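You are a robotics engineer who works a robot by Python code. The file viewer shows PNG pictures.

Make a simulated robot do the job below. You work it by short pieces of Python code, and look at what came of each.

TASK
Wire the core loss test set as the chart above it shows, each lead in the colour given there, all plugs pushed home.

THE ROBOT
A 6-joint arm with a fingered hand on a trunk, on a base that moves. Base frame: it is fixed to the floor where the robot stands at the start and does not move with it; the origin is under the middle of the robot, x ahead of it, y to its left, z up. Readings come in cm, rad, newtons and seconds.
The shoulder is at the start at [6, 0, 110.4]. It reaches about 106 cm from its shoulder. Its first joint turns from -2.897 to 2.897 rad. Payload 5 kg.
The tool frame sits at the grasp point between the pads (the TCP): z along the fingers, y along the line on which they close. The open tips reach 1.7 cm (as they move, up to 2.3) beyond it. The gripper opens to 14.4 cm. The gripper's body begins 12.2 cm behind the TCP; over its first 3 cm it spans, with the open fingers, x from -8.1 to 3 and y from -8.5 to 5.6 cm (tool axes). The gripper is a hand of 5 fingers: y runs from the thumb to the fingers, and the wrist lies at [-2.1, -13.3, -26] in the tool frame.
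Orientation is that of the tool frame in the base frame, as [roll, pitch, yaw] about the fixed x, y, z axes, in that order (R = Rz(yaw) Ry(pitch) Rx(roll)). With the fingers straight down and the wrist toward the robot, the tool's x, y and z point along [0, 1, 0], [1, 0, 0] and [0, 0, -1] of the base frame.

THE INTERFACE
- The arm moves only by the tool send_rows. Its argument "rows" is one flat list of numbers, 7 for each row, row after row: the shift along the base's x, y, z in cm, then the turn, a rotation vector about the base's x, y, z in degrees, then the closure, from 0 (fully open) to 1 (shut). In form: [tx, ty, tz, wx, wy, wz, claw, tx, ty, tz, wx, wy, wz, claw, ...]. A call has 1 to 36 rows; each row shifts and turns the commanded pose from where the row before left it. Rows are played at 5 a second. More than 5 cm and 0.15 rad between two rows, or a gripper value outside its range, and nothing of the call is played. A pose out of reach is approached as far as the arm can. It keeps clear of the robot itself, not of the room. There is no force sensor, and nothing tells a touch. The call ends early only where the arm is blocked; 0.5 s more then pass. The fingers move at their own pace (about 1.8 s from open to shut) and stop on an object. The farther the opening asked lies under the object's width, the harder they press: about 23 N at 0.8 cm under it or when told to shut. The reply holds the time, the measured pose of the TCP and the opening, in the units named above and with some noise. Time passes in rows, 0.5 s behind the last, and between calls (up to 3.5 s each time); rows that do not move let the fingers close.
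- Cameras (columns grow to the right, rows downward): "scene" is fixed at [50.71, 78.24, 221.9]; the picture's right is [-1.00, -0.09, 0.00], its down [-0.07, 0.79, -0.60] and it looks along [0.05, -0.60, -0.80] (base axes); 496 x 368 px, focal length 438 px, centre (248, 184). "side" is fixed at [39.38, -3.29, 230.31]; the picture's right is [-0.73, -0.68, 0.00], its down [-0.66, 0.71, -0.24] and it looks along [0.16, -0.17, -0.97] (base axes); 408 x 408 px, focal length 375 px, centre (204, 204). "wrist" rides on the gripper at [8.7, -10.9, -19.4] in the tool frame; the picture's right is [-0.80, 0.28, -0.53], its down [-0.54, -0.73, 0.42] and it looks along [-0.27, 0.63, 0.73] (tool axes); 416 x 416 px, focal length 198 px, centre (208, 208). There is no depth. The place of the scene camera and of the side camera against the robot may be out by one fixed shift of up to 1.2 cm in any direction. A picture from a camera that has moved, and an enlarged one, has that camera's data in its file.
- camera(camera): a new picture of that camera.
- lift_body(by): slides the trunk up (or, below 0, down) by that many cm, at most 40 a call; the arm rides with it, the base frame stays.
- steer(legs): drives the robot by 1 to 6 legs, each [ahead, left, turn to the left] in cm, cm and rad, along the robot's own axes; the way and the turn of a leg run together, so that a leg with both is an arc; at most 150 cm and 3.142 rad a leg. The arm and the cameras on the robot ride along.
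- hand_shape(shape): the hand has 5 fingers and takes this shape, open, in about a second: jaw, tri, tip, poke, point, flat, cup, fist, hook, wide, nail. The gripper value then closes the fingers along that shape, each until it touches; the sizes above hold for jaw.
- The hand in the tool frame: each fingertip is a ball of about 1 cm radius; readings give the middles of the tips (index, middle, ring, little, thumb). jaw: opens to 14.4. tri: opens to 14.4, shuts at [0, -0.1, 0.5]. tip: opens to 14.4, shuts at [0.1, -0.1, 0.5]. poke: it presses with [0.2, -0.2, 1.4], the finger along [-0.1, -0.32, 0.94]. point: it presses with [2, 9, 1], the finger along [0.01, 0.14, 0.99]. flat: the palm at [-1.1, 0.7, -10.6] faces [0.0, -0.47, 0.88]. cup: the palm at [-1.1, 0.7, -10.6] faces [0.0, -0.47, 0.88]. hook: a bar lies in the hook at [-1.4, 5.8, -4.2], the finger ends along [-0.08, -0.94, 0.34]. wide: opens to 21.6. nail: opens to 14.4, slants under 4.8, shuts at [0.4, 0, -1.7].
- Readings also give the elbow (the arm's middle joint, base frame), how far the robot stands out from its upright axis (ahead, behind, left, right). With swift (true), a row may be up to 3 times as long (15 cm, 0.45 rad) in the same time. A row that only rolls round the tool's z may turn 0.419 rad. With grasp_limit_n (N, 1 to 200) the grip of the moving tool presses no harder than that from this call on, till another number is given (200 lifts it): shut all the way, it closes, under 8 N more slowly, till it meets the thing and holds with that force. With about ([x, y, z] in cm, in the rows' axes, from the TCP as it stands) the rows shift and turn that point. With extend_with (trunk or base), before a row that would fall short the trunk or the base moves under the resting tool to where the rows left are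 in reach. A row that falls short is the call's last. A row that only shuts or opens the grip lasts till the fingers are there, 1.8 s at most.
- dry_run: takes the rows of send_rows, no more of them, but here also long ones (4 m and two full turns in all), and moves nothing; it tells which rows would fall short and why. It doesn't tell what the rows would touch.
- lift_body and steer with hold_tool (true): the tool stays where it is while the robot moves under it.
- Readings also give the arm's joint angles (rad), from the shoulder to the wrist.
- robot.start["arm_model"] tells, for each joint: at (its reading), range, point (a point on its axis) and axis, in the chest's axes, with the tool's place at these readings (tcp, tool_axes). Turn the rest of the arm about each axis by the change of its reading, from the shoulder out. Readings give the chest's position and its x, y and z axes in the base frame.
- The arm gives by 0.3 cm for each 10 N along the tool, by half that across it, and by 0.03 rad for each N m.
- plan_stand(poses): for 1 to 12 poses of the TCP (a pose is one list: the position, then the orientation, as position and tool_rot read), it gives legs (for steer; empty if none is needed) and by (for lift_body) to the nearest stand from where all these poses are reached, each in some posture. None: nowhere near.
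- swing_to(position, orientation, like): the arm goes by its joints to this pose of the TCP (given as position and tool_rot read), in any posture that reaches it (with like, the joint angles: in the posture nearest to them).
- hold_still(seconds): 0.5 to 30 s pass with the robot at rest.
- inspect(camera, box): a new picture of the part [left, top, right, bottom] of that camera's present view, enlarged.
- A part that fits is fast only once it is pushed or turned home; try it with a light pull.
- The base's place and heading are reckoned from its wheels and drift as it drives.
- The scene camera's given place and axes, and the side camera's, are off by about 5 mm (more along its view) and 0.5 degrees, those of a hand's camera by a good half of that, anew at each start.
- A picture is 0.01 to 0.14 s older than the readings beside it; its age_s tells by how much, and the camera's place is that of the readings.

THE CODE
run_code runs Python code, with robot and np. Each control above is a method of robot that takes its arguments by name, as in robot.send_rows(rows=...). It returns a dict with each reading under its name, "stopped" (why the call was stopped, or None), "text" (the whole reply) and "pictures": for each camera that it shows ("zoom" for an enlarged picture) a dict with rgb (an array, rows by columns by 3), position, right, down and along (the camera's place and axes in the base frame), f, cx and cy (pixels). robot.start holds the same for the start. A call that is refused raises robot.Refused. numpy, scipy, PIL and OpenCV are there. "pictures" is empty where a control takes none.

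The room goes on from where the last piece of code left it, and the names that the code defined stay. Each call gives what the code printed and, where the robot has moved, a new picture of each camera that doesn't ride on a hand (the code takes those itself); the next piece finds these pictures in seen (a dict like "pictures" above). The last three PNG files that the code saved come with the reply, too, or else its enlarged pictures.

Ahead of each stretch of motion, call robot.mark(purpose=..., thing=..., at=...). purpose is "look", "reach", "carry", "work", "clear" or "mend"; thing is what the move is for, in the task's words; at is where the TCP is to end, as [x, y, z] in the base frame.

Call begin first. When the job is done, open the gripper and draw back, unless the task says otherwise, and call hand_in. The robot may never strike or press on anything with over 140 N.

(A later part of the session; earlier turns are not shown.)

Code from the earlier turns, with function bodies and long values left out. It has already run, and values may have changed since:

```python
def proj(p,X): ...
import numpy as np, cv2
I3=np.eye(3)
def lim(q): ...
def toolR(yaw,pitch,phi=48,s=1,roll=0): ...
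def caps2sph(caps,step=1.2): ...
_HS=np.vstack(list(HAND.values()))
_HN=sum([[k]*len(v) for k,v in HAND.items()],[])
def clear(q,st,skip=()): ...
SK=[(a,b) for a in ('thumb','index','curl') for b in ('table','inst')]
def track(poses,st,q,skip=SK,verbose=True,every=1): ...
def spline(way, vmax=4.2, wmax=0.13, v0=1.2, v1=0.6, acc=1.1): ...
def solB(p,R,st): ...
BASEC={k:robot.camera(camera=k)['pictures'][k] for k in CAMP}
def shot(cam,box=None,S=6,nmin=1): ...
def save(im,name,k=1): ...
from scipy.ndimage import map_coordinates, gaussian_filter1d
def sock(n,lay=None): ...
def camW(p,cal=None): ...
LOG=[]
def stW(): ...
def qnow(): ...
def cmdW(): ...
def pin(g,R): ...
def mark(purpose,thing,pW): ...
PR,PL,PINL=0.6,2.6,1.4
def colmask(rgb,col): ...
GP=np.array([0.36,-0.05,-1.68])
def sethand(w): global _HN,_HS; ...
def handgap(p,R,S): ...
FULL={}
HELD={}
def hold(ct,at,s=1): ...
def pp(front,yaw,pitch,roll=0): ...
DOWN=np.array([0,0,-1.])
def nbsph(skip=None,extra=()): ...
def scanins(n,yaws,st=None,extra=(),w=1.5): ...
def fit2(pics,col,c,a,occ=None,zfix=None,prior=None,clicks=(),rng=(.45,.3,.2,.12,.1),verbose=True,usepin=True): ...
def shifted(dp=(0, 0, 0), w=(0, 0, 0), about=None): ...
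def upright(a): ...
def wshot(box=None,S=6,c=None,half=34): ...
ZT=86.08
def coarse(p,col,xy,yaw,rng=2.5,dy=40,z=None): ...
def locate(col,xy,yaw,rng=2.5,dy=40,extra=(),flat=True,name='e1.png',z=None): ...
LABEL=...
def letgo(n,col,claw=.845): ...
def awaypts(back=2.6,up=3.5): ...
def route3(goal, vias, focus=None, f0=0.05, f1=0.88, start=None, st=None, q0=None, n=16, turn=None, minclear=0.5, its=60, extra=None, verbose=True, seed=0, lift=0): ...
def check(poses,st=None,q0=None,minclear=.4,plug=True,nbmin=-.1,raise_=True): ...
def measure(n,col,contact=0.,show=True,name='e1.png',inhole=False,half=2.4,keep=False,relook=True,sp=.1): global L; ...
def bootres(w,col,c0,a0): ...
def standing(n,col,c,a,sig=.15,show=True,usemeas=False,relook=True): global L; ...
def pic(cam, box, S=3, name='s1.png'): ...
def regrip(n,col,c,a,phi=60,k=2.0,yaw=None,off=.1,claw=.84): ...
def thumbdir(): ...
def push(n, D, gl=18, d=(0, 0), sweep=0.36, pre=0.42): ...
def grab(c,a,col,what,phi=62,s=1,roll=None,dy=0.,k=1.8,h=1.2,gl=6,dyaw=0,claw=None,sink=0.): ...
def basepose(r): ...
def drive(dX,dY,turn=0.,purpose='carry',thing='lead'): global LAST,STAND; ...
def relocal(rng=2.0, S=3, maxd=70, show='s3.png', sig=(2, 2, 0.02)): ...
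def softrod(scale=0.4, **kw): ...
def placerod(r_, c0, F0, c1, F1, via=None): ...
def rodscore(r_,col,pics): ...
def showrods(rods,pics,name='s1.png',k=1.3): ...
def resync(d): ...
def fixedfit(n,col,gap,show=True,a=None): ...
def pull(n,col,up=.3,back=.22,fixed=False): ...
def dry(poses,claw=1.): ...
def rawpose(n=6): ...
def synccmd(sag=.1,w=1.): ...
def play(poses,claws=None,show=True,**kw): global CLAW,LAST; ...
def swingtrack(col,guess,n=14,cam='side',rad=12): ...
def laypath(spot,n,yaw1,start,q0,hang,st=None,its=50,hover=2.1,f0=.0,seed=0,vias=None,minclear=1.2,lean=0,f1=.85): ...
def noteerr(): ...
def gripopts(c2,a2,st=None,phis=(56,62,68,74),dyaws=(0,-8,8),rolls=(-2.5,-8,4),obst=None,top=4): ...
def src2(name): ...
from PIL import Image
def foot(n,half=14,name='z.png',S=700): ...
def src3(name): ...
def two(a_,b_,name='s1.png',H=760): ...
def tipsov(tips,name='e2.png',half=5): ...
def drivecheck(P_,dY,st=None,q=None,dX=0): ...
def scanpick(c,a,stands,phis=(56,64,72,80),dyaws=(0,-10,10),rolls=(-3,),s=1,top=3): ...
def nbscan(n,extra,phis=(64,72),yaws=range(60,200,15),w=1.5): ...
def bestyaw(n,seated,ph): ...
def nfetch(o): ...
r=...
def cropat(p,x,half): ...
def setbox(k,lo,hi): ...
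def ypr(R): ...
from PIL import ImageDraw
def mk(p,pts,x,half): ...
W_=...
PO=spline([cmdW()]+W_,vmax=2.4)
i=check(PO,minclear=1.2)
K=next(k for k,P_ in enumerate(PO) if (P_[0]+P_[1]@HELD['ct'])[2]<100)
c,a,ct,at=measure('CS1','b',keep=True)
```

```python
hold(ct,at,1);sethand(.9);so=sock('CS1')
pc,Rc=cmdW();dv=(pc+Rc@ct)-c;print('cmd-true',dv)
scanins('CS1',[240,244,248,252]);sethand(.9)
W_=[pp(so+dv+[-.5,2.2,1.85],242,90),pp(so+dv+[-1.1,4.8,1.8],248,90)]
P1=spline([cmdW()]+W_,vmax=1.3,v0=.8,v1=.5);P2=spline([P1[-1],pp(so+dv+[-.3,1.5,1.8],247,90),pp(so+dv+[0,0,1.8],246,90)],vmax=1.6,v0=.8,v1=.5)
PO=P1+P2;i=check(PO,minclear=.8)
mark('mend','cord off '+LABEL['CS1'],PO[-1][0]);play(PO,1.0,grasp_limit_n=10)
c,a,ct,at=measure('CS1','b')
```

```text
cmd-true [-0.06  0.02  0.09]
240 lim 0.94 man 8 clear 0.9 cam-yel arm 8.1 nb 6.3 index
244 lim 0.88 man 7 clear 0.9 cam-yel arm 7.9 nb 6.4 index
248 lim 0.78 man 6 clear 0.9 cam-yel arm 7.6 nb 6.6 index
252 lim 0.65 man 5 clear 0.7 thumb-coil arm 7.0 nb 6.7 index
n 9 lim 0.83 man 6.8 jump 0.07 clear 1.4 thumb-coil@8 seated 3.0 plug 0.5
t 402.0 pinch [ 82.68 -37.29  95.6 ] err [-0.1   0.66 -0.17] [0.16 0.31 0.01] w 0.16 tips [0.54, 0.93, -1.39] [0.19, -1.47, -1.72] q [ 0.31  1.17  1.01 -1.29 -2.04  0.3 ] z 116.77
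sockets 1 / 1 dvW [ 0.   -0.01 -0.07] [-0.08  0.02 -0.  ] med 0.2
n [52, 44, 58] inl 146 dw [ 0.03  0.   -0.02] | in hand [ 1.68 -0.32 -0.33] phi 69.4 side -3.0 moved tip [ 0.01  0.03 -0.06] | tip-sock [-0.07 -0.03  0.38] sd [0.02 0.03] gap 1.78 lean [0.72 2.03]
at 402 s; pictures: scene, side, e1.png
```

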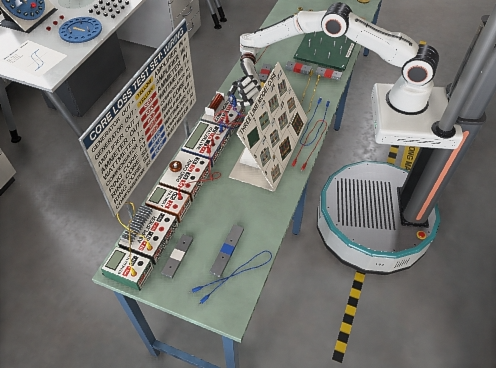

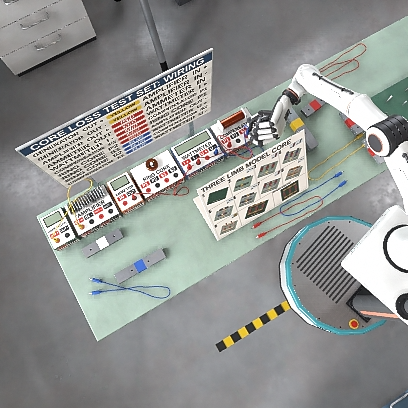

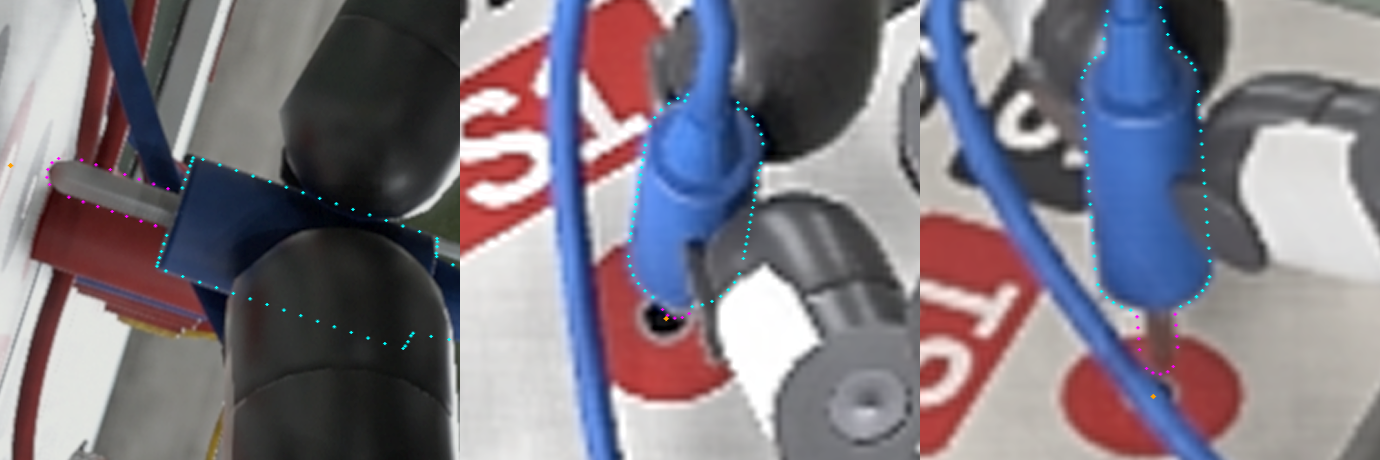

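```python
def enter2(n,c,a,ct,at,depth=.5,tilt=1.,gl=12,minclear=.3,nbmin=-.3):
    so=sock(n);hold(ct,at,HELD['s']);pc,Rc=cmdW();tip=c+PINL*a;tipc=pc+Rc@(ct+PINL*at);w=upright(a)*tilt;d=so-tip
    m=max(1,int(np.ceil(max(np.linalg.norm(w)/.06,np.linalg.norm(d[:2])/.5))));z1=min(0,d[2]+.22) if d[2]<-.15 else d[2]+.2
    P=[shifted(np.r_[d[:2],z1]*(i+1)/m,w*(i+1)/m,tipc) for i in range(m)]
    P+=[shifted(np.r_[d[:2],d[2]+z],w,tipc) for z in [.12]+list(-np.linspace(0,depth,3)[1:])]
    sethand(1.);check(P,plug=False,minclear=minclear,nbmin=nbmin)
    mark('work','plug into '+LABEL[n],P[-1][0]);return play(P,1.0,grasp_limit_n=gl)
def homegap(n,gap,degs=(0,2,4,6)):
    sethand(1.);pc,Rc=cmdW();piv=pc+Rc@GP;ax=Rc[:,1].copy()
    for deg in degs:
        P_=shifted([0,0,-gap-.05],ax*np.radians(deg),piv);aT=P_[1].T@DOWN;i=track([P_],stW(),qnow(),verbose=False);g=handgap(*P_,nbsph(n));k=min(g,key=g.get)
        print(deg,'phi %.0f'%np.degrees(np.arctan2(aT[0],aT[2])),'nb %.1f %s'%(g[k],k),'env %.1f %s-%s'%i['clear'][:3],'lim',round(i['lim'],2))
enter2('CS1',c,a,ct,at)
c,a,ct,at=measure('CS1','b',inhole=True)
hold(ct,at,1);homegap('CS1',c[2]-so[2])
```

```text
n 4 lim 0.80 man 6.8 jump 0.01 clear 1.0 cam-yel@3 seated 6.6 plug 9.0
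t 403.0 pinch [ 82.85 -37.44  94.95] err [0.05 0.59 0.09] [-0.21  0.02  0.07] w 0.16 tips [0.54, 0.93, -1.39] [0.19, -1.47, -1.72] q [ 0.32  1.2   1.   -1.27 -2.05  0.27] z 116.77
no sockets seen
n [30, 40, 39] inl 104 dw [ 0.06 -0.16  0.03] | in hand [ 1.61 -0.27 -0.19] phi 70.1 side -3.7 moved tip [-0.07  0.04  0.13] | tip-sock [ 0.04 -0.01 -0.32] sd [0.02 0.02] gap 1.08 lean [-0.33  0.81]
0 phi 70 nb 6.6 index env -0.1 cam-yel lim 0.81
2 phi 68 nb 6.6 index env 0.6 cam-yel lim 0.83
4 phi 66 nb 6.6 index env 1.3 thumb-coil lim 0.84
6 phi 64 nb 6.6 index env 1.3 thumb-coil lim 0.85
at 403 s; pictures: scene, side, e1.png
```

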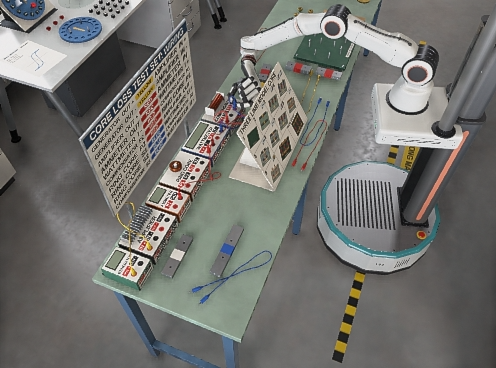

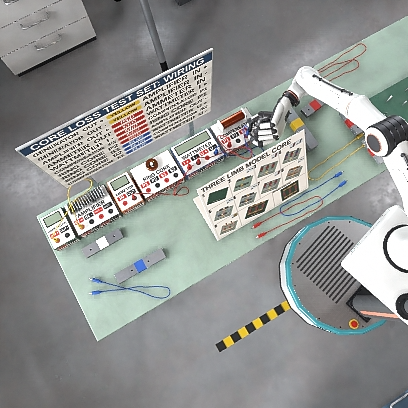

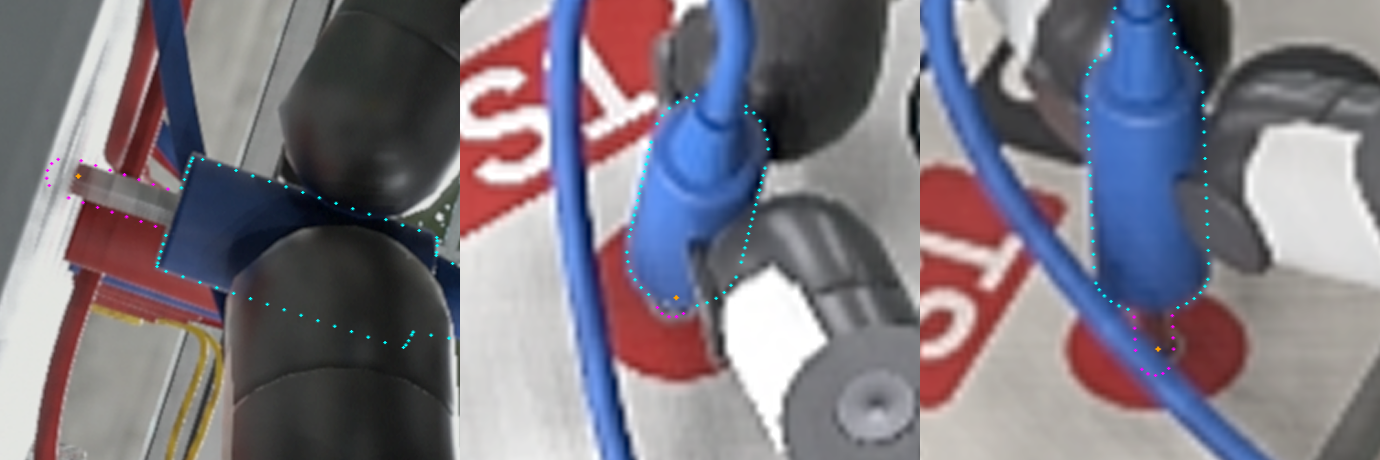

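```python
def deeper(n,D,deg,gl=12,d=(0,0)):
    pc,Rc=cmdW();piv=pc+Rc@GP;ax=Rc[:,1].copy();d=np.r_[d,0.]
    P_=[shifted(d*.5+[0,0,-D*.45]),shifted(d+[0,0,-D*.85],ax*np.radians(deg*.2),piv),shifted(d+[0,0,-D],ax*np.radians(deg*.6),piv),shifted(d+[0,0,-D],ax*np.radians(deg),piv)]
    sethand(1.);check(P_,plug=False,minclear=.2,nbmin=-.4);mark('work','plug into '+LABEL[n],P_[-1][0]);return play(P_,1.0,grasp_limit_n=gl,show=False)
deeper('CS1',.58,3.)
push('CS1',.6,gl=16,d=(0,0),sweep=.27)
c1,a1=fixedfit('CS1','b',.1,show=False)
c,a,ct,at=standing('CS1','b',c1,a1,usemeas=True)
```

```text
n 4 lim 0.81 man 6.7 jump 0.02 clear 0.8 cam-yel@1 seated 6.6 plug 9.0
t 405.7 pinch [ 82.81 -37.54  93.6 ] err [-0.25  0.6   0.33] [-0.26  0.07 -0.01] w 0.04 tips [0.69, 1.11, -1.51] [0.05, -1.33, -1.65] q [ 0.31  1.22  0.97 -1.32 -2.02  0.3 ] z 116.82
CS1 n [37, 42] gap 0.45 lean [-1.7  -0.75]
no sockets seen
n [20, 37, 42] gap 0.46 lean [-1.75 -0.91] dw [ 0.05 -0.17  0.06]
in hand: front [ 1.13 -0.42 -0.78] phi 65.0 side -4.3 grip at -1.10 offset [-0.23 -0.29  0.43]
at 406 s; pictures: scene, side, e1.png
```

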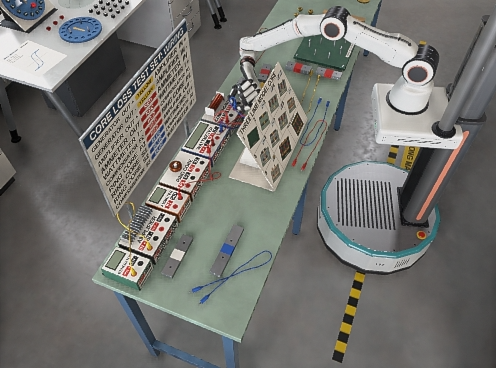

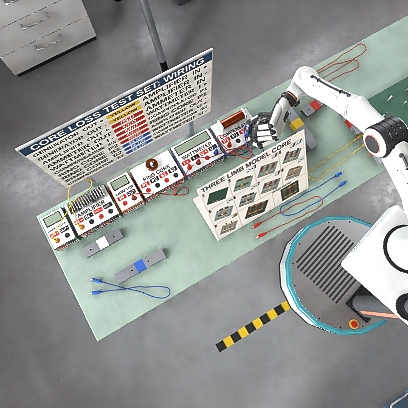

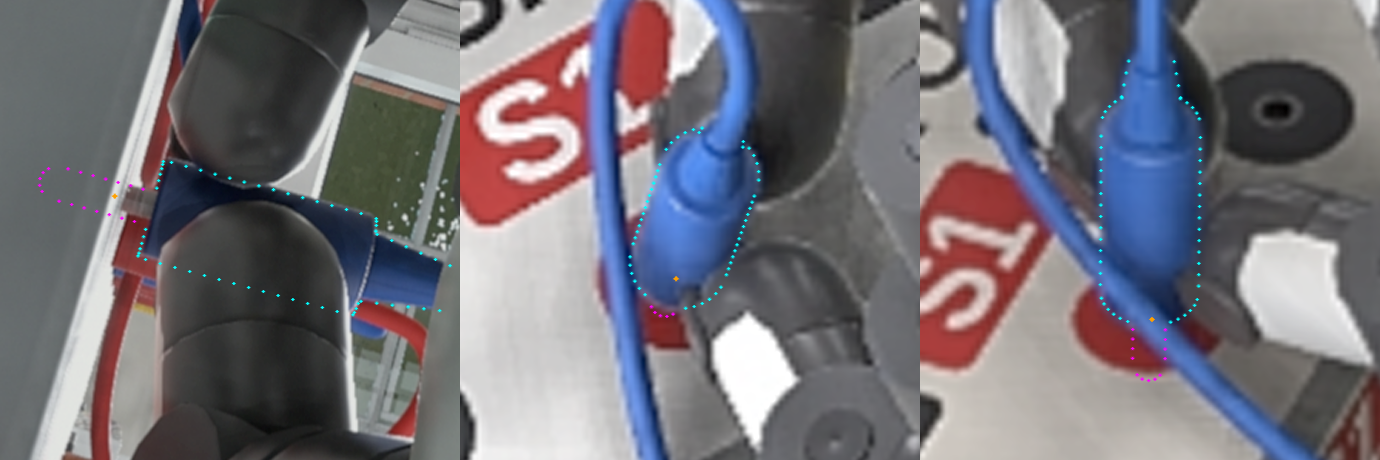

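```python
c,a,ct,at=regrip('CS1','b',c,a,phi=62,k=2.0,yaw=244)
```

```text
n 3 lim 0.87 man 6.8 jump 0.05 clear 0.5 thumb-coil@0 seated 5.8 plug 9.0
end {'palm': 12.54, 'thumb': 7.61, 'index': 5.77, 'curl': 7.89, 'cam': 27.05}
sockets 0 / 2 dvW [0.22 0.39 0.44] [-0.33  0.06  0.1 ] med 17.3
n [49, 42, 44] gap 0.48 lean [ 0.45 -0.3 ] dw [-0.26 -0.42 -0.31]
in hand: front [ 2.   -0.21 -0.54] phi 63.2 side 1.9 grip at -1.97 offset [-0.12 -0.22  0.25]
at 407 s; pictures: scene, side, e1.png
```

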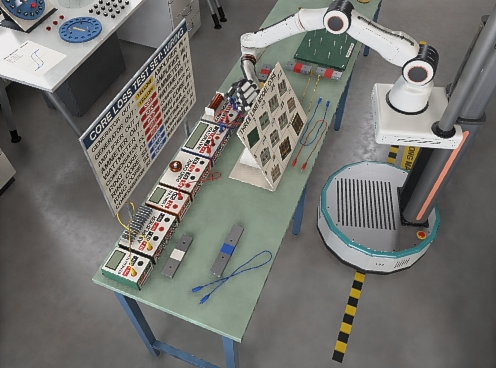

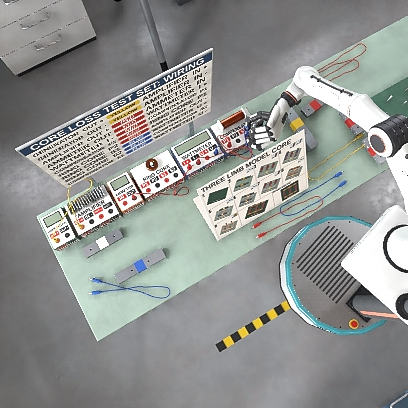

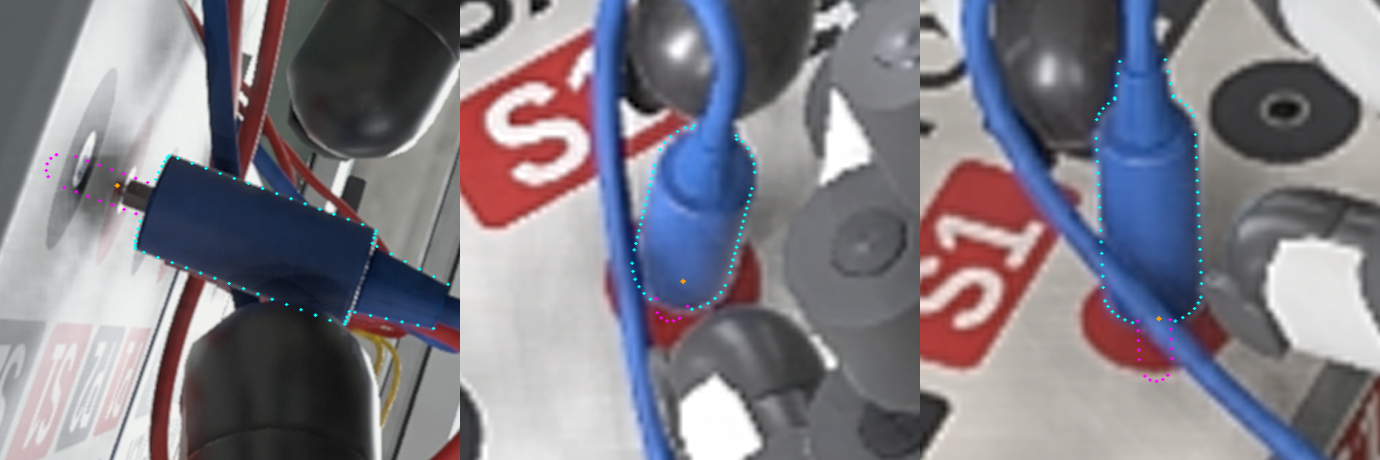

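```python
pc,Rc=cmdW();print('by cmd',Rc.T@(c-2.0*a-pc))
mark('mend','plug in '+LABEL['CS1'],pc);play([cmdW()],1.0,grasp_limit_n=10)
c1,a1=fixedfit('CS1','b',.45,show=False)
c,a,ct,at=standing('CS1','b',c1,a1)
```

```text
by cmd [ 0.25 -0.21 -1.5 ]
t 408.9 pinch [ 83.05 -36.95  94.39] err [-0.11  0.49 -0.19] [0.01 0.09 0.18] w 0.64 tips [0.46, 1.14, -1.55] [0.25, -1.71, -1.79] q [ 0.29  1.11  1.09 -1.42 -1.88  0.2 ] z 116.77
CS1 n [27, 37] gap 0.44 lean [-0.47  0.49]
sockets 0 / 2 dvW [0.35 0.42 0.42] [-0.33  0.06  0.09] med 19.9
n [38, 26, 38] gap 0.44 lean [-0.54  1.02] dw [-0.43 -0.3  -0.37]
in hand: front [ 2.06 -0.31 -0.73] phi 64.0 side 0.4 grip at -1.94 offset [-0.04 -0.27  0.1 ]
at 409 s; pictures: scene, side, e1.png
```

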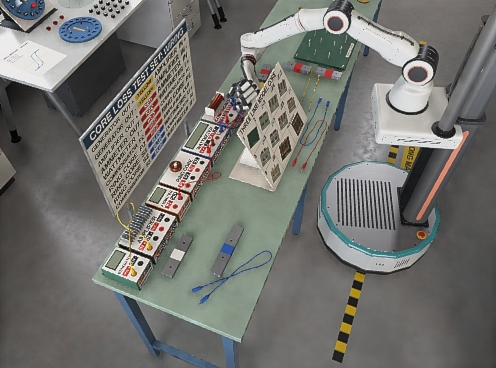

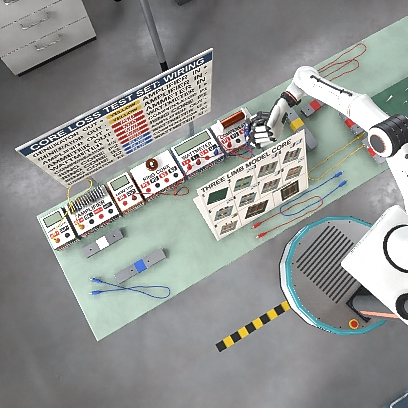

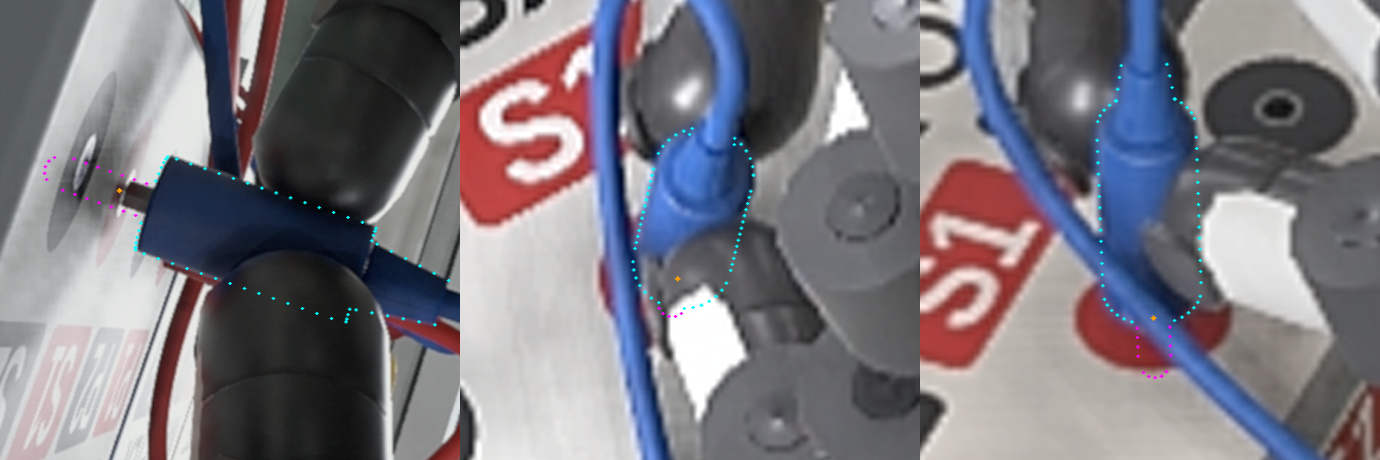

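```python
push('CS1',.52,gl=19,d=(.05,.04),sweep=.3)
c1,a1=fixedfit('CS1','b',.1,show=True)
foot('CS1')
```

```text
t 410.2 pinch [ 83.24 -36.98  94.09] err [-0.24  0.56  0.45] [0.02 0.25 0.37] w 0.48 tips [0.63, 1.2, -1.59] [0.28, -1.49, -1.93] q [ 0.29  1.14  1.06 -1.42 -1.88  0.21] z 116.84
CS1 n [23, 38] gap 0.03 lean [2.76 0.67]
at 410 s; pictures: scene, side, e1.png, z.png
```

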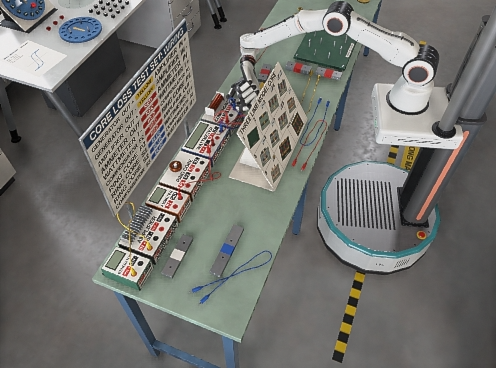

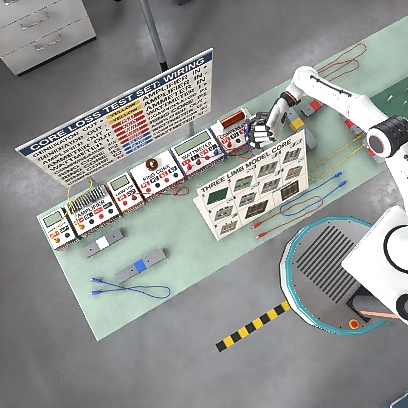

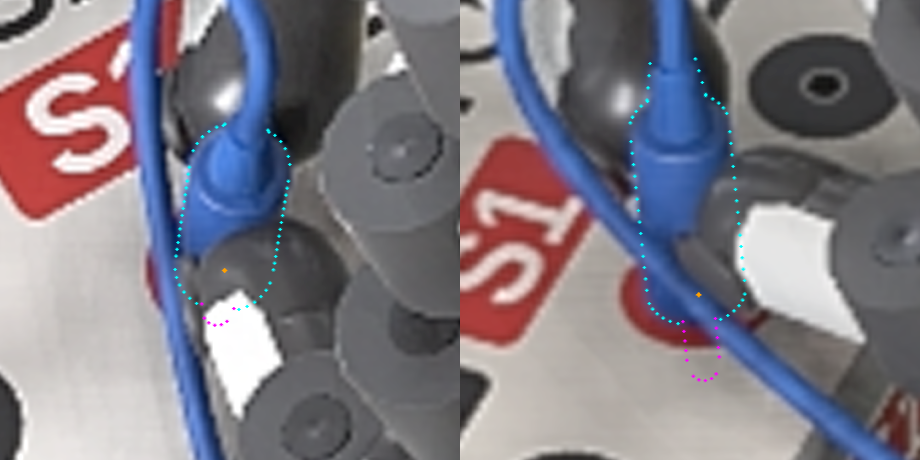

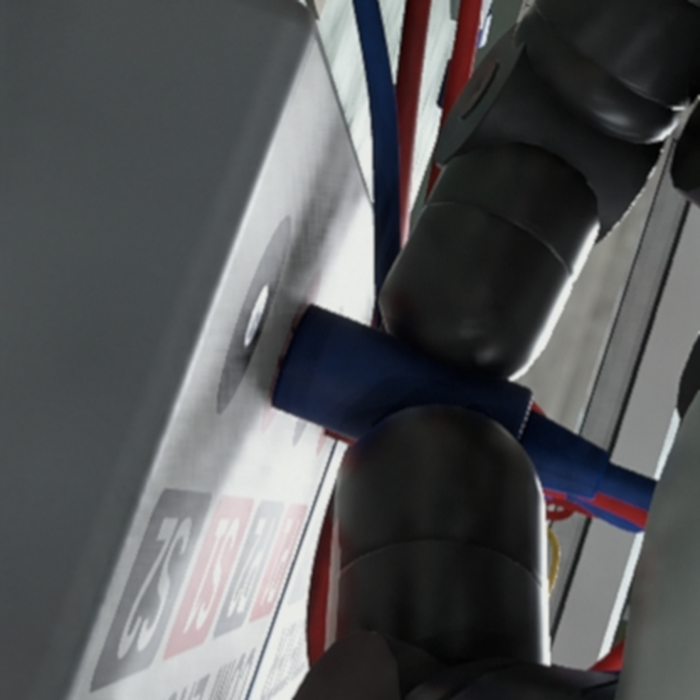

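```python
_=pull('CS1','b',fixed=True,back=.25)
foot('CS1')
```

```text
t 411.3 pinch [ 83.21 -37.03  94.28] err [-0.04  0.4  -0.18] [0.15 0.11 0.27] w 0.42 tips [0.53, 1.21, -1.55] [0.41, -1.53, -1.78] q [ 0.29  1.12  1.08 -1.42 -1.88  0.2 ] z 116.81
CS1 n [18, 36] gap 0.04 lean [2.42 2.34]
at 411 s; pictures: scene, side, e1.png, z.png
```

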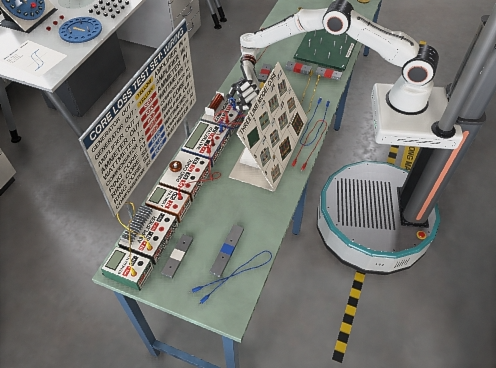

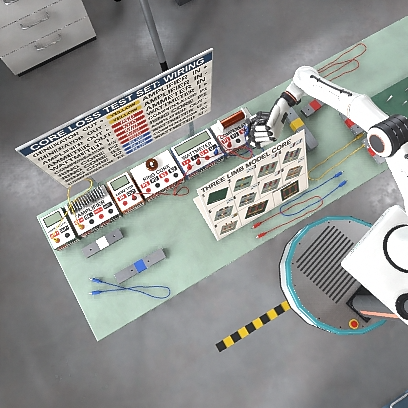

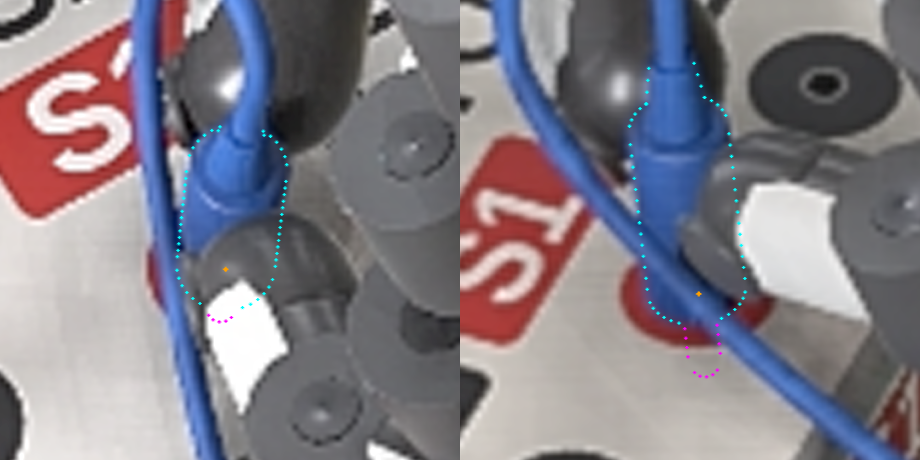

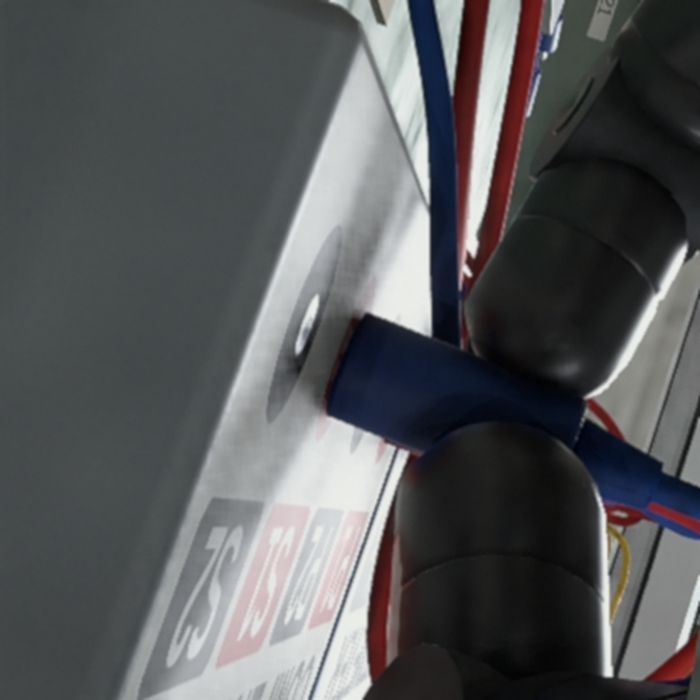

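```python
x0=np.array([55,-79,ZT+1.5])
def bigshot(cam,x,half,S=6):
    b=dict(BASEC[cam],cam=cam);pw=camW(b);u,v=proj(pw,np.array(x,float));h=half*pw['f']/np.linalg.norm(np.array(x)-pw['position'])
    return shot(cam,[u-h,v-h,u+h,v+h],S,nmin=3)
A_=bigshot('side',x0,12,14);B_=bigshot('scene',x0,12,14)
print(A_['rgb'].shape,B_['rgb'].shape)
save(np.hstack([np.pad(p['rgb'],((0,max(A_['rgb'].shape[0],B_['rgb'].shape[0])-p['rgb'].shape[0]),(0,0),(0,0))) for p in (A_,B_)]),'s1.png')
```

```text
(750, 750, 3) (679, 679, 3)
at 411 s; pictures: s1.png
```

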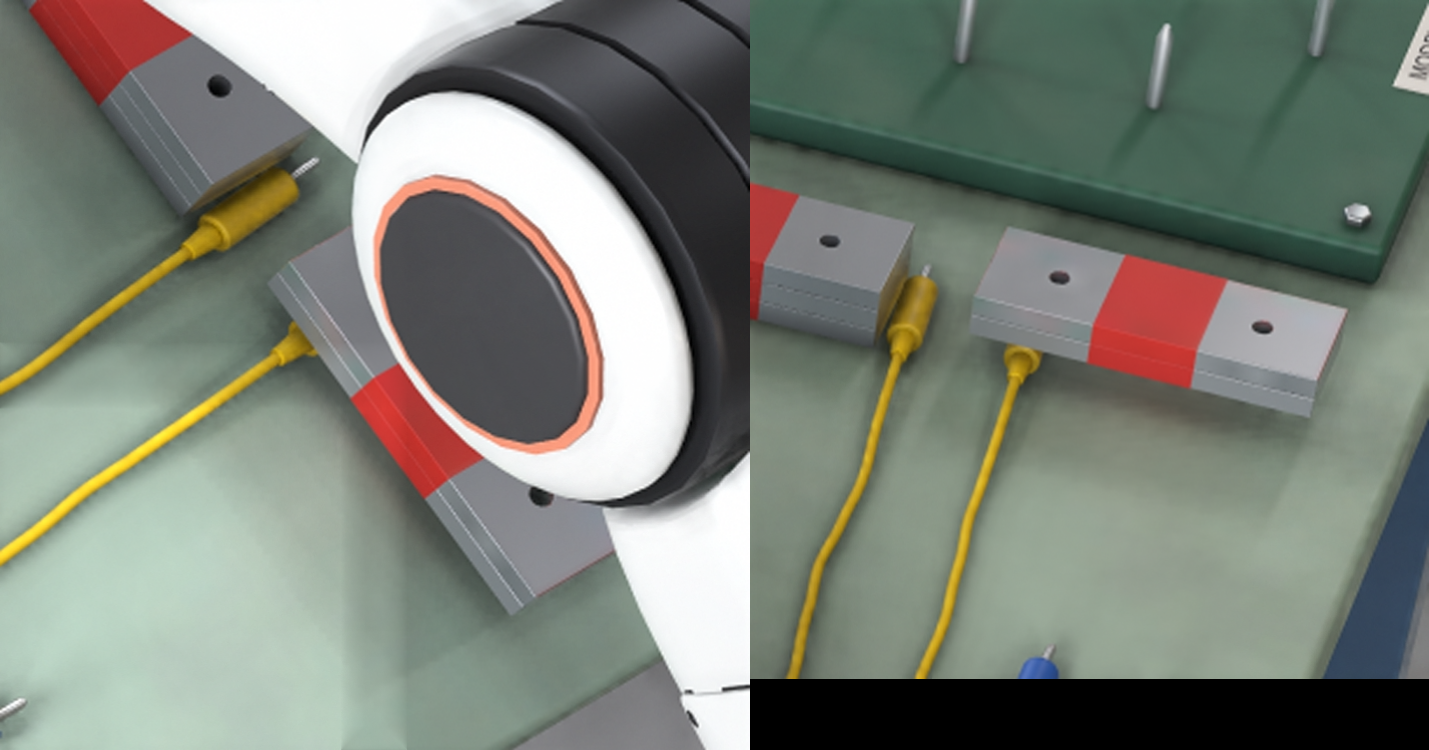

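```python
def tri2(obs):
    M=np.zeros((3,3));b=np.zeros(3);Ls=[]
    for p,uv in obs:
        pw=camW(p);d=pw['right']*(uv[0]+.5-pw['cx'])/pw['f']+pw['down']*(uv[1]+.5-pw['cy'])/pw['f']+pw['along'];d/=np.linalg.norm(d);Q=I3-np.outer(d,d);M+=Q;b+=Q@pw['position'];Ls.append((Q,pw['position']))
    x=np.linalg.solve(M,b);return x,max(np.linalg.norm(Q@(x-o)) for Q,o in Ls)
for nm,ua,ub in [('A top near hiX',(290,264),(225,295)),('A bot near hiX',(270,285),(221,333)),('A top near loX',(533,596),(567,380)),('A bot near loX',(510,614),(560,416)),('hole lo',(541,495),(512,327)),
                 ('B top near loX',(208,194),(133,285)),('B bot near loX',(184,216),(127,346)),('B hole',(219,86),(79,241)),('Y2b boot end',(276,358),(267,376)),('Y2a boot end',(185,250),(147,362)),('Y2a tip',(317,160),(179,265))]:
    x,e=tri2([(A_,ua),(B_,ub)]);print(nm,np.round(x,2),'h %.2f'%(x[2]-ZT),round(e,2))
```

```text
A top near hiX [ 59.06 -77.74  89.43] h 3.35 0.03
A bot near hiX [ 59.05 -77.86  87.77] h 1.69 0.01
A top near loX [ 47.32 -77.76  89.36] h 3.28 0.03
A bot near loX [ 47.31 -77.78  87.84] h 1.76 0.02
hole lo [ 49.7  -79.78  89.35] h 3.27 0.01
B top near loX [ 62.02 -76.87  89.62] h 3.54 0.05
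B bot near loX [ 62.26 -77.86  86.29] h 0.21 0.04
B hole [ 64.76 -79.78  88.58] h 2.50 0.01
Y2b boot end [ 57.16 -77.06  87.12] h 1.04 0.03
Y2a boot end [ 61.36 -77.21  86.36] h 0.28 0.04
Y2a tip [ 61.67 -81.88  86.94] h 0.86 0.0
at 411 s; pictures: none, as the robot has not moved
```

```python
def cordpts(col,pics,Ys,X0,rng=1.5,hs=np.arange(0.1,1.4,.04)):
    # place of a cord that runs roughly along Y, from two views
    mks=[cv2.GaussianBlur(colmask(p['rgb'],col),(0,0),1.2) for p in pics];out=[]
    for Y in Ys:
        Xs=np.arange(X0-rng,X0+rng,.02);G=np.stack(np.meshgrid(Xs,hs,indexing='ij'),-1);Pn=np.c_[G[...,0].ravel(),np.full(G[...,0].size,Y),ZT+G[...,1].ravel()];s=1
        for p,mk_ in zip(pics,mks):
            U=proj(camW(p),Pn);s=s*map_coordinates(mk_,[U[:,1],U[:,0]],order=1).clip(0,None)
        w=np.maximum(s-.6*s.max(),0);x=(Pn*w[:,None]).sum(0)/w.sum();out.append(x);X0=x[0]
    return np.array(out)
for X0 in (57.15,61.3):print(np.round(cordpts('y',[A_,B_],[-77.3,-76.5,-75.5,-74.5,-73,-71,-69],X0)-[0,0,ZT],2).tolist())
setbox('redA',[47.2,-81.9,87.5],[59.15,-77.7,89.3]);setbox('redB',[62.2,-82,84],[74.3,-77.7,88.5])
sethand(1.3);st=stW();FULL['CS1']='b'
for Yp in (-76,-75):
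    for yaw in (245,255,265):
        o=[]
        for ph in (65,75,85,95):
            R_=toolR(yaw,0,ph,1,-2);P_=pin([57.1,Yp,ZT+1.2],R_);q=solB(*P_,st);cl=clear(q,st,SK);o.append('%d: lim %.2f cl %.1f %s-%s q4 %.1f'%(ph,lim(q),*cl,q[3]))
        print(Yp,yaw,' | '.join(o))
```

```text
[[57.18, -77.3, 0.89], [57.14, -76.5, 0.75], [57.05, -75.5, 0.74], [56.97, -74.5, 0.72], [56.85, -73.0, 0.73], [56.71, -71.0, 0.7], [56.49, -69.0, 0.74]]
code271:8: RuntimeWarning: invalid value encountered in divide
  w=np.maximum(s-.6*s.max(),0);x=(Pn*w[:,None]).sum(0)/w.sum();out.append(x);X0=x[0]
[[61.24, -77.3, 0.82], [61.19, -76.5, 0.84], [61.1, -75.5, 0.73], [61.0, -74.5, 0.73], [60.82, -73.0, 0.75], [60.54, -71.0, 0.73], [nan, nan, nan]]
-76 245 65: lim 0.11 cl -0.9 thumb-redB q4 -2.7 | 75: lim 0.17 cl -0.9 thumb-redB q4 -2.7 | 85: lim 0.24 cl -0.8 thumb-redB q4 -2.6 | 95: lim 0.33 cl -0.7 thumb-redB q4 -2.5
-76 255 65: lim -0.01 cl -0.3 thumb-redB q4 -2.9 | 75: lim 0.06 cl -0.4 thumb-redB q4 -2.8 | 85: lim 0.15 cl -0.5 thumb-redB q4 -2.7 | 95: lim 0.25 cl -0.7 thumb-redB q4 -2.6
-76 265 65: lim -0.13 cl 0.5 thumb-redB q4 -3.0 | 75: lim -0.05 cl 0.4 thumb-redB q4 -2.9 | 85: lim 0.05 cl 0.2 thumb-redB q4 -2.8 | 95: lim 0.16 cl 0.1 thumb-redB q4 -2.7
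-75 245 65: lim 0.12 cl -0.0 thumb-redB q4 -2.7 | 75: lim 0.18 cl -0.1 thumb-redB q4 -2.7 | 85: lim 0.25 cl -0.3 thumb-redB q4 -2.6 | 95: lim 0.34 cl -0.4 thumb-redB q4 -2.5
-75 255 65: lim 0.01 cl 0.7 thumb-redB q4 -2.9 | 75: lim 0.07 cl 0.6 thumb-redB q4 -2.8 | 85: lim 0.16 cl 0.4 thumb-redB q4 -2.7 | 95: lim 0.26 cl 0.2 thumb-redB q4 -2.6
-75 265 65: lim -0.12 cl 1.5 thumb-redB q4 -3.0 | 75: lim -0.04 cl 1.4 thumb-redB q4 -2.9 | 85: lim 0.06 cl 1.2 thumb-redB q4 -2.8 | 95: lim 0.17 cl 1.0 thumb-redB q4 -2.7
at 411 s; pictures: none, as the robot has not moved
```

```python
GT=np.array([.1,-.1,.5])
def sethand_tip(w):
    global _HS,_HN
    sethand(w);d=w/2;keep=[i for i,n in enumerate(_HN) if n in('palm','curl','cam')]
    T=caps2sph([((.5,-4.5,-13),(-.1,-5-d*.3,-8.5),2.4,2.2),((-.1,-5-d*.4,-7),(.1,-3.9-d*.8,-2.2),1.5,1.3),((.1,-3.9-d*.8,-2.2),(.1,-1.05-d,.4),1.25,1.)],.8)
    I_=caps2sph([((1,3.2,-9.3),(.6,5.6+d*.4,-4.4),1.4,1.2),((.6,5.6+d*.4,-4.4),(.4,3.2+d*.9,-1.),1.2,1.05),((.4,3.2+d*.9,-1.),(.2,1+d,.5),1.05,.92)],.8)
    _HS=np.vstack([_HS[keep],T,I_]);_HN=[_HN[i] for i in keep]+['thumb']*len(T)+['index']*len(I_)
def tpose(g,R):return np.asarray(g,float)-R@GT,R
sethand_tip(1.6)
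for Yp in (-76,-75.5):
    for yaw in (255,262):
        o=[]
        for ph in (70,80,90):
            R_=toolR(yaw,0,ph,1,0);P_=tpose([57.1,Yp,ZT+1.0],R_);q=solB(*P_,st);cl=clear(q,st,SK);o.append('%d: lim %.2f cl %.1f %s-%s'%(ph,lim(q),*cl))
        print(Yp,yaw,' | '.join(o))
RT=toolR(258,0,84,1,0);goalT=tpose([57.1,-75.4,ZT+4.],RT)
sethand(2.2);v=awaypts(3.,3.)
way=route3(goalT,v+[np.array([77,-53,104.]),np.array([63,-70,100.])],f0=.15,minclear=2.)
PO=spline([cmdW()]+way,vmax=3.6);i=check(PO,plug=False,raise_=False)
sethand(14.4)
for k,P_ in enumerate(PO):print(k,np.round(P_[0]+P_[1]@GP,1),ypr(P_[1]),'open: %.1f %s-%s'%clear(i['qs'][k],st,()), round(min(handgap(*P_,nbsph()).values()),1))
sethand(2.2)
```

```text
-76 255 70: lim 0.02 cl 0.3 thumb-redA | 80: lim 0.10 cl 0.2 thumb-redA | 90: lim 0.19 cl 0.1 thumb-redA
-76 262 70: lim -0.06 cl 0.5 thumb-redA | 80: lim 0.03 cl 0.5 thumb-redA | 90: lim 0.13 cl 0.3 thumb-redA
-75.5 255 70: lim 0.03 cl 0.8 thumb-redA | 80: lim 0.10 cl 0.7 thumb-redA | 90: lim 0.19 cl 0.5 thumb-redA
-75.5 262 70: lim -0.05 cl 1.0 thumb-redA | 80: lim 0.03 cl 0.9 thumb-redA | 90: lim 0.13 cl 0.8 thumb-redA
turn 14 [-16.  -5.  -0. -13. -15.   1.  20.   9.  -4.] cost 81.0 n 22 lim 0.14 man 7.7 jump 0.15 clear (np.float64(1.1), 'thumb', 'coil', 0) q [ 0.51  0.64  1.73 -2.72 -1.7   0.58]
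n 22 lim 0.14 man 7.8 jump 0.15 clear 1.1 index-card@6 seated 1.2 plug 9.0
0 [ 82.6 -38.7  95.5] (244, 88, 1) open: -0.5 index-card 2.7
1 [ 81.8 -40.5  97.5] (244, 88, 1) open: -1.0 index-card 5.5
2 [ 80.8 -42.9 100. ] (243, 89, 0) open: -1.5 index-card 9.0
3 [ 80.  -45.5 101.6] (238, 85, -5) open: -1.6 index-card 11.5
4 [ 79.2 -47.6 102.7] (233, 79, -10) open: -1.5 index-card 13.2
5 [ 78.4 -49.9 103.5] (228, 73, -15) open: -1.3 index-card 15.0
6 [ 77.1 -52.9 104. ] (223, 67, -18) open: -1.7 index-card 17.3
7 [ 75.6 -55.3 103.9] (224, 63, -16) open: -1.8 index-card 19.6
8 [ 74.5 -57.  103.8] (228, 61, -12) open: 0.2 index-card 21.4
9 [ 73.5 -58.3 103.6] (232, 58, -8) open: 1.9 index-card 23.1
10 [ 72.6 -59.6 103.4] (236, 56, -3) open: 3.8 index-card 24.9
11 [ 71.6 -60.8 103.2] (240, 52, 1) open: 5.7 index-card 25.9
12 [ 70.5 -62.1 102.9] (245, 48, 6) open: 7.0 curl-card 26.7
13 [ 69.1 -63.6 102.5] (250, 43, 10) open: 8.1 curl-card 27.8
14 [ 67.2 -65.6 101.8] (256, 37, 12) open: 9.5 palm-card 29.5
15 [ 65.  -68.  100.9] (259, 31, 11) open: 11.2 palm-card 31.5
16 [ 62.8 -70.2  99.9] (259, 26, 6) open: 11.9 index-table 33.4
17 [ 60.8 -72.1  98.1] (258, 22, 1) open: 9.5 thumb-redB 34.5
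18 [ 59.3 -73.5  96. ] (258, 22, 0) open: 7.0 thumb-redB 35.6
19 [ 58.2 -74.5  94.3] (258, 22, 0) open: 5.1 thumb-redB 36.4
20 [ 57.5 -75.1  93. ] (258, 22, 0) open: 3.7 thumb-redB 36.9
21 [ 57.  -75.4  92.3] (258, 22, 0) open: 2.9 thumb-redB 37.2
at 411 s; pictures: none, as the robot has not moved
```

```python
RT=toolR(256,0,84,1,0);goalT=tpose([57.1,-75.3,ZT+4.],RT)
p_,R_=cmdW();g0=p_+R_@GP
way=route3(goalT,[g0+[-.5,-1.6,.7],g0+[-.8,-3.5,3],np.array([80,-54,103.]),np.array([64,-69.5,101.])],f0=.2,minclear=2.)
PO=spline([cmdW()]+way,vmax=3.8);i=check(PO,plug=False,minclear=.9)
print([round(float(clear(q,st,SK)[0]),1) for q in i['qs']])
K=next(k for k,P_ in enumerate(PO) if (P_[0]+P_[1]@GP)[1]<-70 and (P_[0]+P_[1]@GP)[2]<99);print(K,len(PO),PO[K][0])
letgo('CS1','b')
mark('clear','plug in '+LABEL['CS1'],PO[3][0]);play(PO[:4],.845,show=False)
mark('reach','yellow lead, cord behind the plug under the core strips',PO[-1][0]);play(PO[4:K+1],.845)
r=robot.hand_shape(shape='tip');LAST=r;LOG.append(r);CLAW=0.;print(r['stopped'],r['fingertips'],r['gripper_width'])
two(shot('scene',[195,60,275,150],6)['rgb'],shot('wrist',None,2)['rgb'],H=640)
```

```text
turn 12 [-2.  8.  1. -2.  1. -0. -0. -3.  0.] cost 91.0 n 18 lim 0.16 man 7.6 jump 0.14 clear (np.float64(0.8), 'thumb', 'coil', 0) q [ 0.52  0.64  1.72 -2.7  -1.71  0.6 ]
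n 19 lim 0.16 man 7.6 jump 0.13 clear 0.8 thumb-coil@0 seated 0.9 plug 9.0
Traceback (most recent call last):
  File "code273", line 4, in <module>
    PO=spline([cmdW()]+way,vmax=3.8);i=check(PO,plug=False,minclear=.9)
                                       ~~~~~^^^^^^^^^^^^^^^^^^^^^^^^^^^
RuntimeError: not safe: n 19 lim 0.16 man 7.6 jump 0.13 clear 0.8 thumb-coil@0 seated 0.9 plug 9.0
at 411 s; pictures: none, as the robot has not moved
```

```python
i=check(PO,plug=False,minclear=.7)
print([round(float(clear(q,st,SK)[0]),1) for q in i['qs']])
K=next(k for k,P_ in enumerate(PO) if (P_[0]+P_[1]@GP)[1]<-70 and (P_[0]+P_[1]@GP)[2]<99);print(K,len(PO),PO[K][0])
letgo('CS1','b')
mark('clear','plug in '+LABEL['CS1'],PO[3][0]);play(PO[:4],.845,show=False)
mark('reach','yellow lead, cord behind the plug under the core strips',PO[-1][0]);play(PO[4:K+1],.845)
r=robot.hand_shape(shape='tip');LAST=r;LOG.append(r);CLAW=0.;print(r['stopped'],r['fingertips'],r['gripper_width'])
two(shot('scene',[195,60,275,150],6)['rgb'],shot('wrist',None,2)['rgb'],H=640)
```

```text
n 19 lim 0.16 man 7.6 jump 0.13 clear 0.8 thumb-coil@0 seated 0.9 plug 9.0
[0.8, 2.4, 2.8, 2.5, 2.2, 3.4, 5.4, 6.8, 7.5, 8.6, 10.0, 11.2, 12.3, 11.8, 9.2, 6.8, 4.8, 3.4, 2.6]
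14 19 [ 60.4  -72.42  96.2 ]
t 417.1 pinch [ 60.28 -72.23  97.9 ] err [-0.13  0.38 -0.01] [-0.21  0.15  0.21] w 2.22 tips [0.39, 2.16, -1.42] [0.29, -2.13, -1.84] q [ 0.45  0.61  1.61 -2.57 -1.92  0.73] z 116.78
None [[0.09, 7.88, 0.43], [-1.3, -0.61, -6.67], [-3.61, -0.91, -7.84], [-5.21, -1.1, -8.8], [0.07, -7.97, 0.36]] 13.25
at 418 s; pictures: scene, side, s1.png
```

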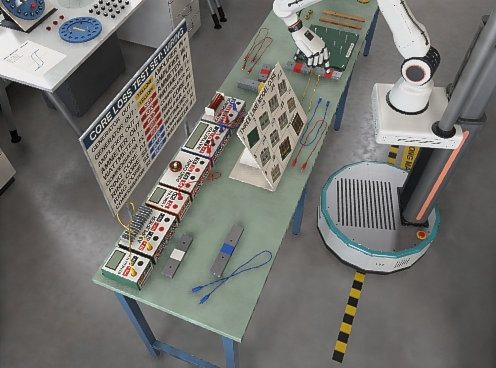

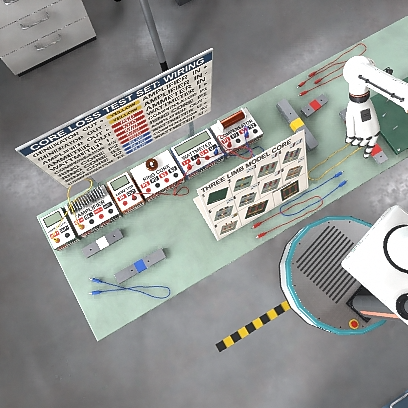

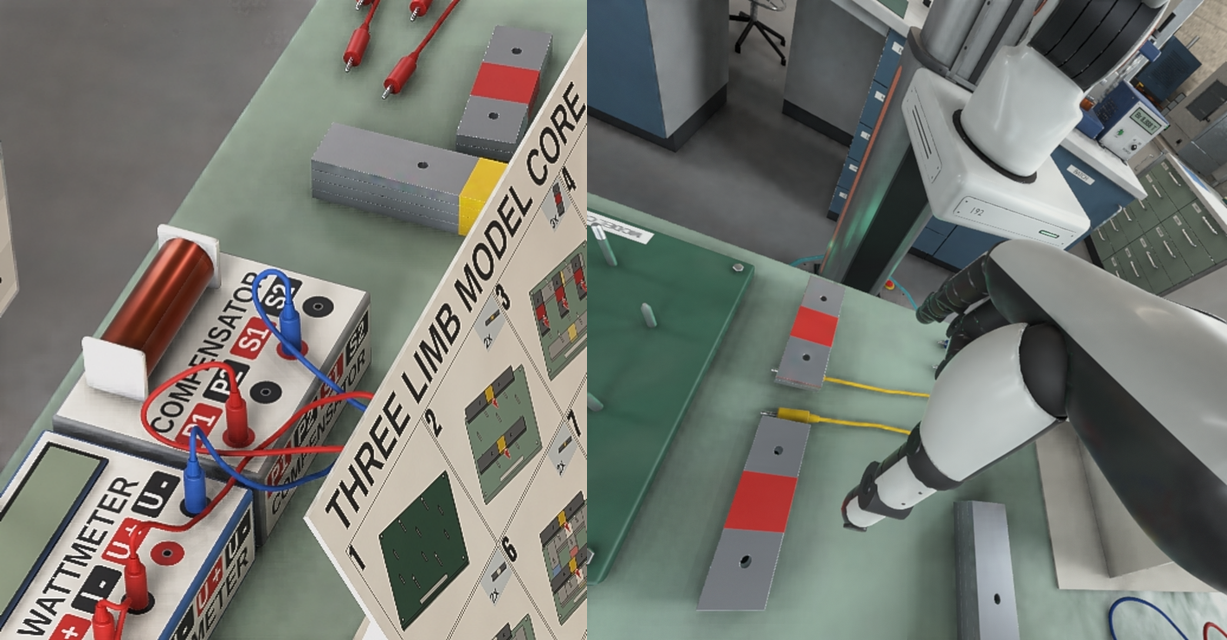

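```python
w=wshot(c=np.array([57,-78.5,ZT+1]),half=45)
cYa,aYa=locate('y',(61.6,-80.6),-88,name=None)
w2=wshot(c=cYa)
cw,aw,sc=coarse(w2,'y',cYa[:2],-88,2.0,10,None)
cw,aw=fit2([w2],'y',cw,aw,zfix=ZT+.6,wfree=(.001,.001));dW=cw-cYa;print('offset in commanded terms',dW)
pts=[np.array(x)+dW for x in ([59.05,-77.8,ZT+1.55],[59.05,-77.8,ZT+3.15],[47.3,-77.8,ZT+3.15],[59.05,-81.8,ZT+3.15],[59.05,-81.8,ZT+1.55],[57.1,-75.3,ZT+.5],[57.15,-77.1,ZT+.6])]
pw=camW(w);im=Image.fromarray(w['rgb']).resize((w['rgb'].shape[1]*2,w['rgb'].shape[0]*2),Image.LANCZOS);d=ImageDraw.Draw(im)
for q_ in pts:
    u,v=proj(pw,q_)*2+.5;d.ellipse([u-3,v-3,u+3,v+3],fill=(255,0,255))
im.save('s1.png')
```

```text
plug c [ 61.62 -80.74  86.68] yaw -84.9 pitch 0.5 n [0, 45] inl 45 tip sd [0.03 0.05 0.03] ang sd [0.45 0.52]
plug c [ 61.66 -80.13  86.67] yaw -85.4 pitch -0.1 n [61] inl 49 tip sd [0.01 0.01 0.03] ang sd [0.26 0.55]
offset in commanded terms [ 0.04  0.61 -0.  ]
at 418 s; pictures: s1.png
```

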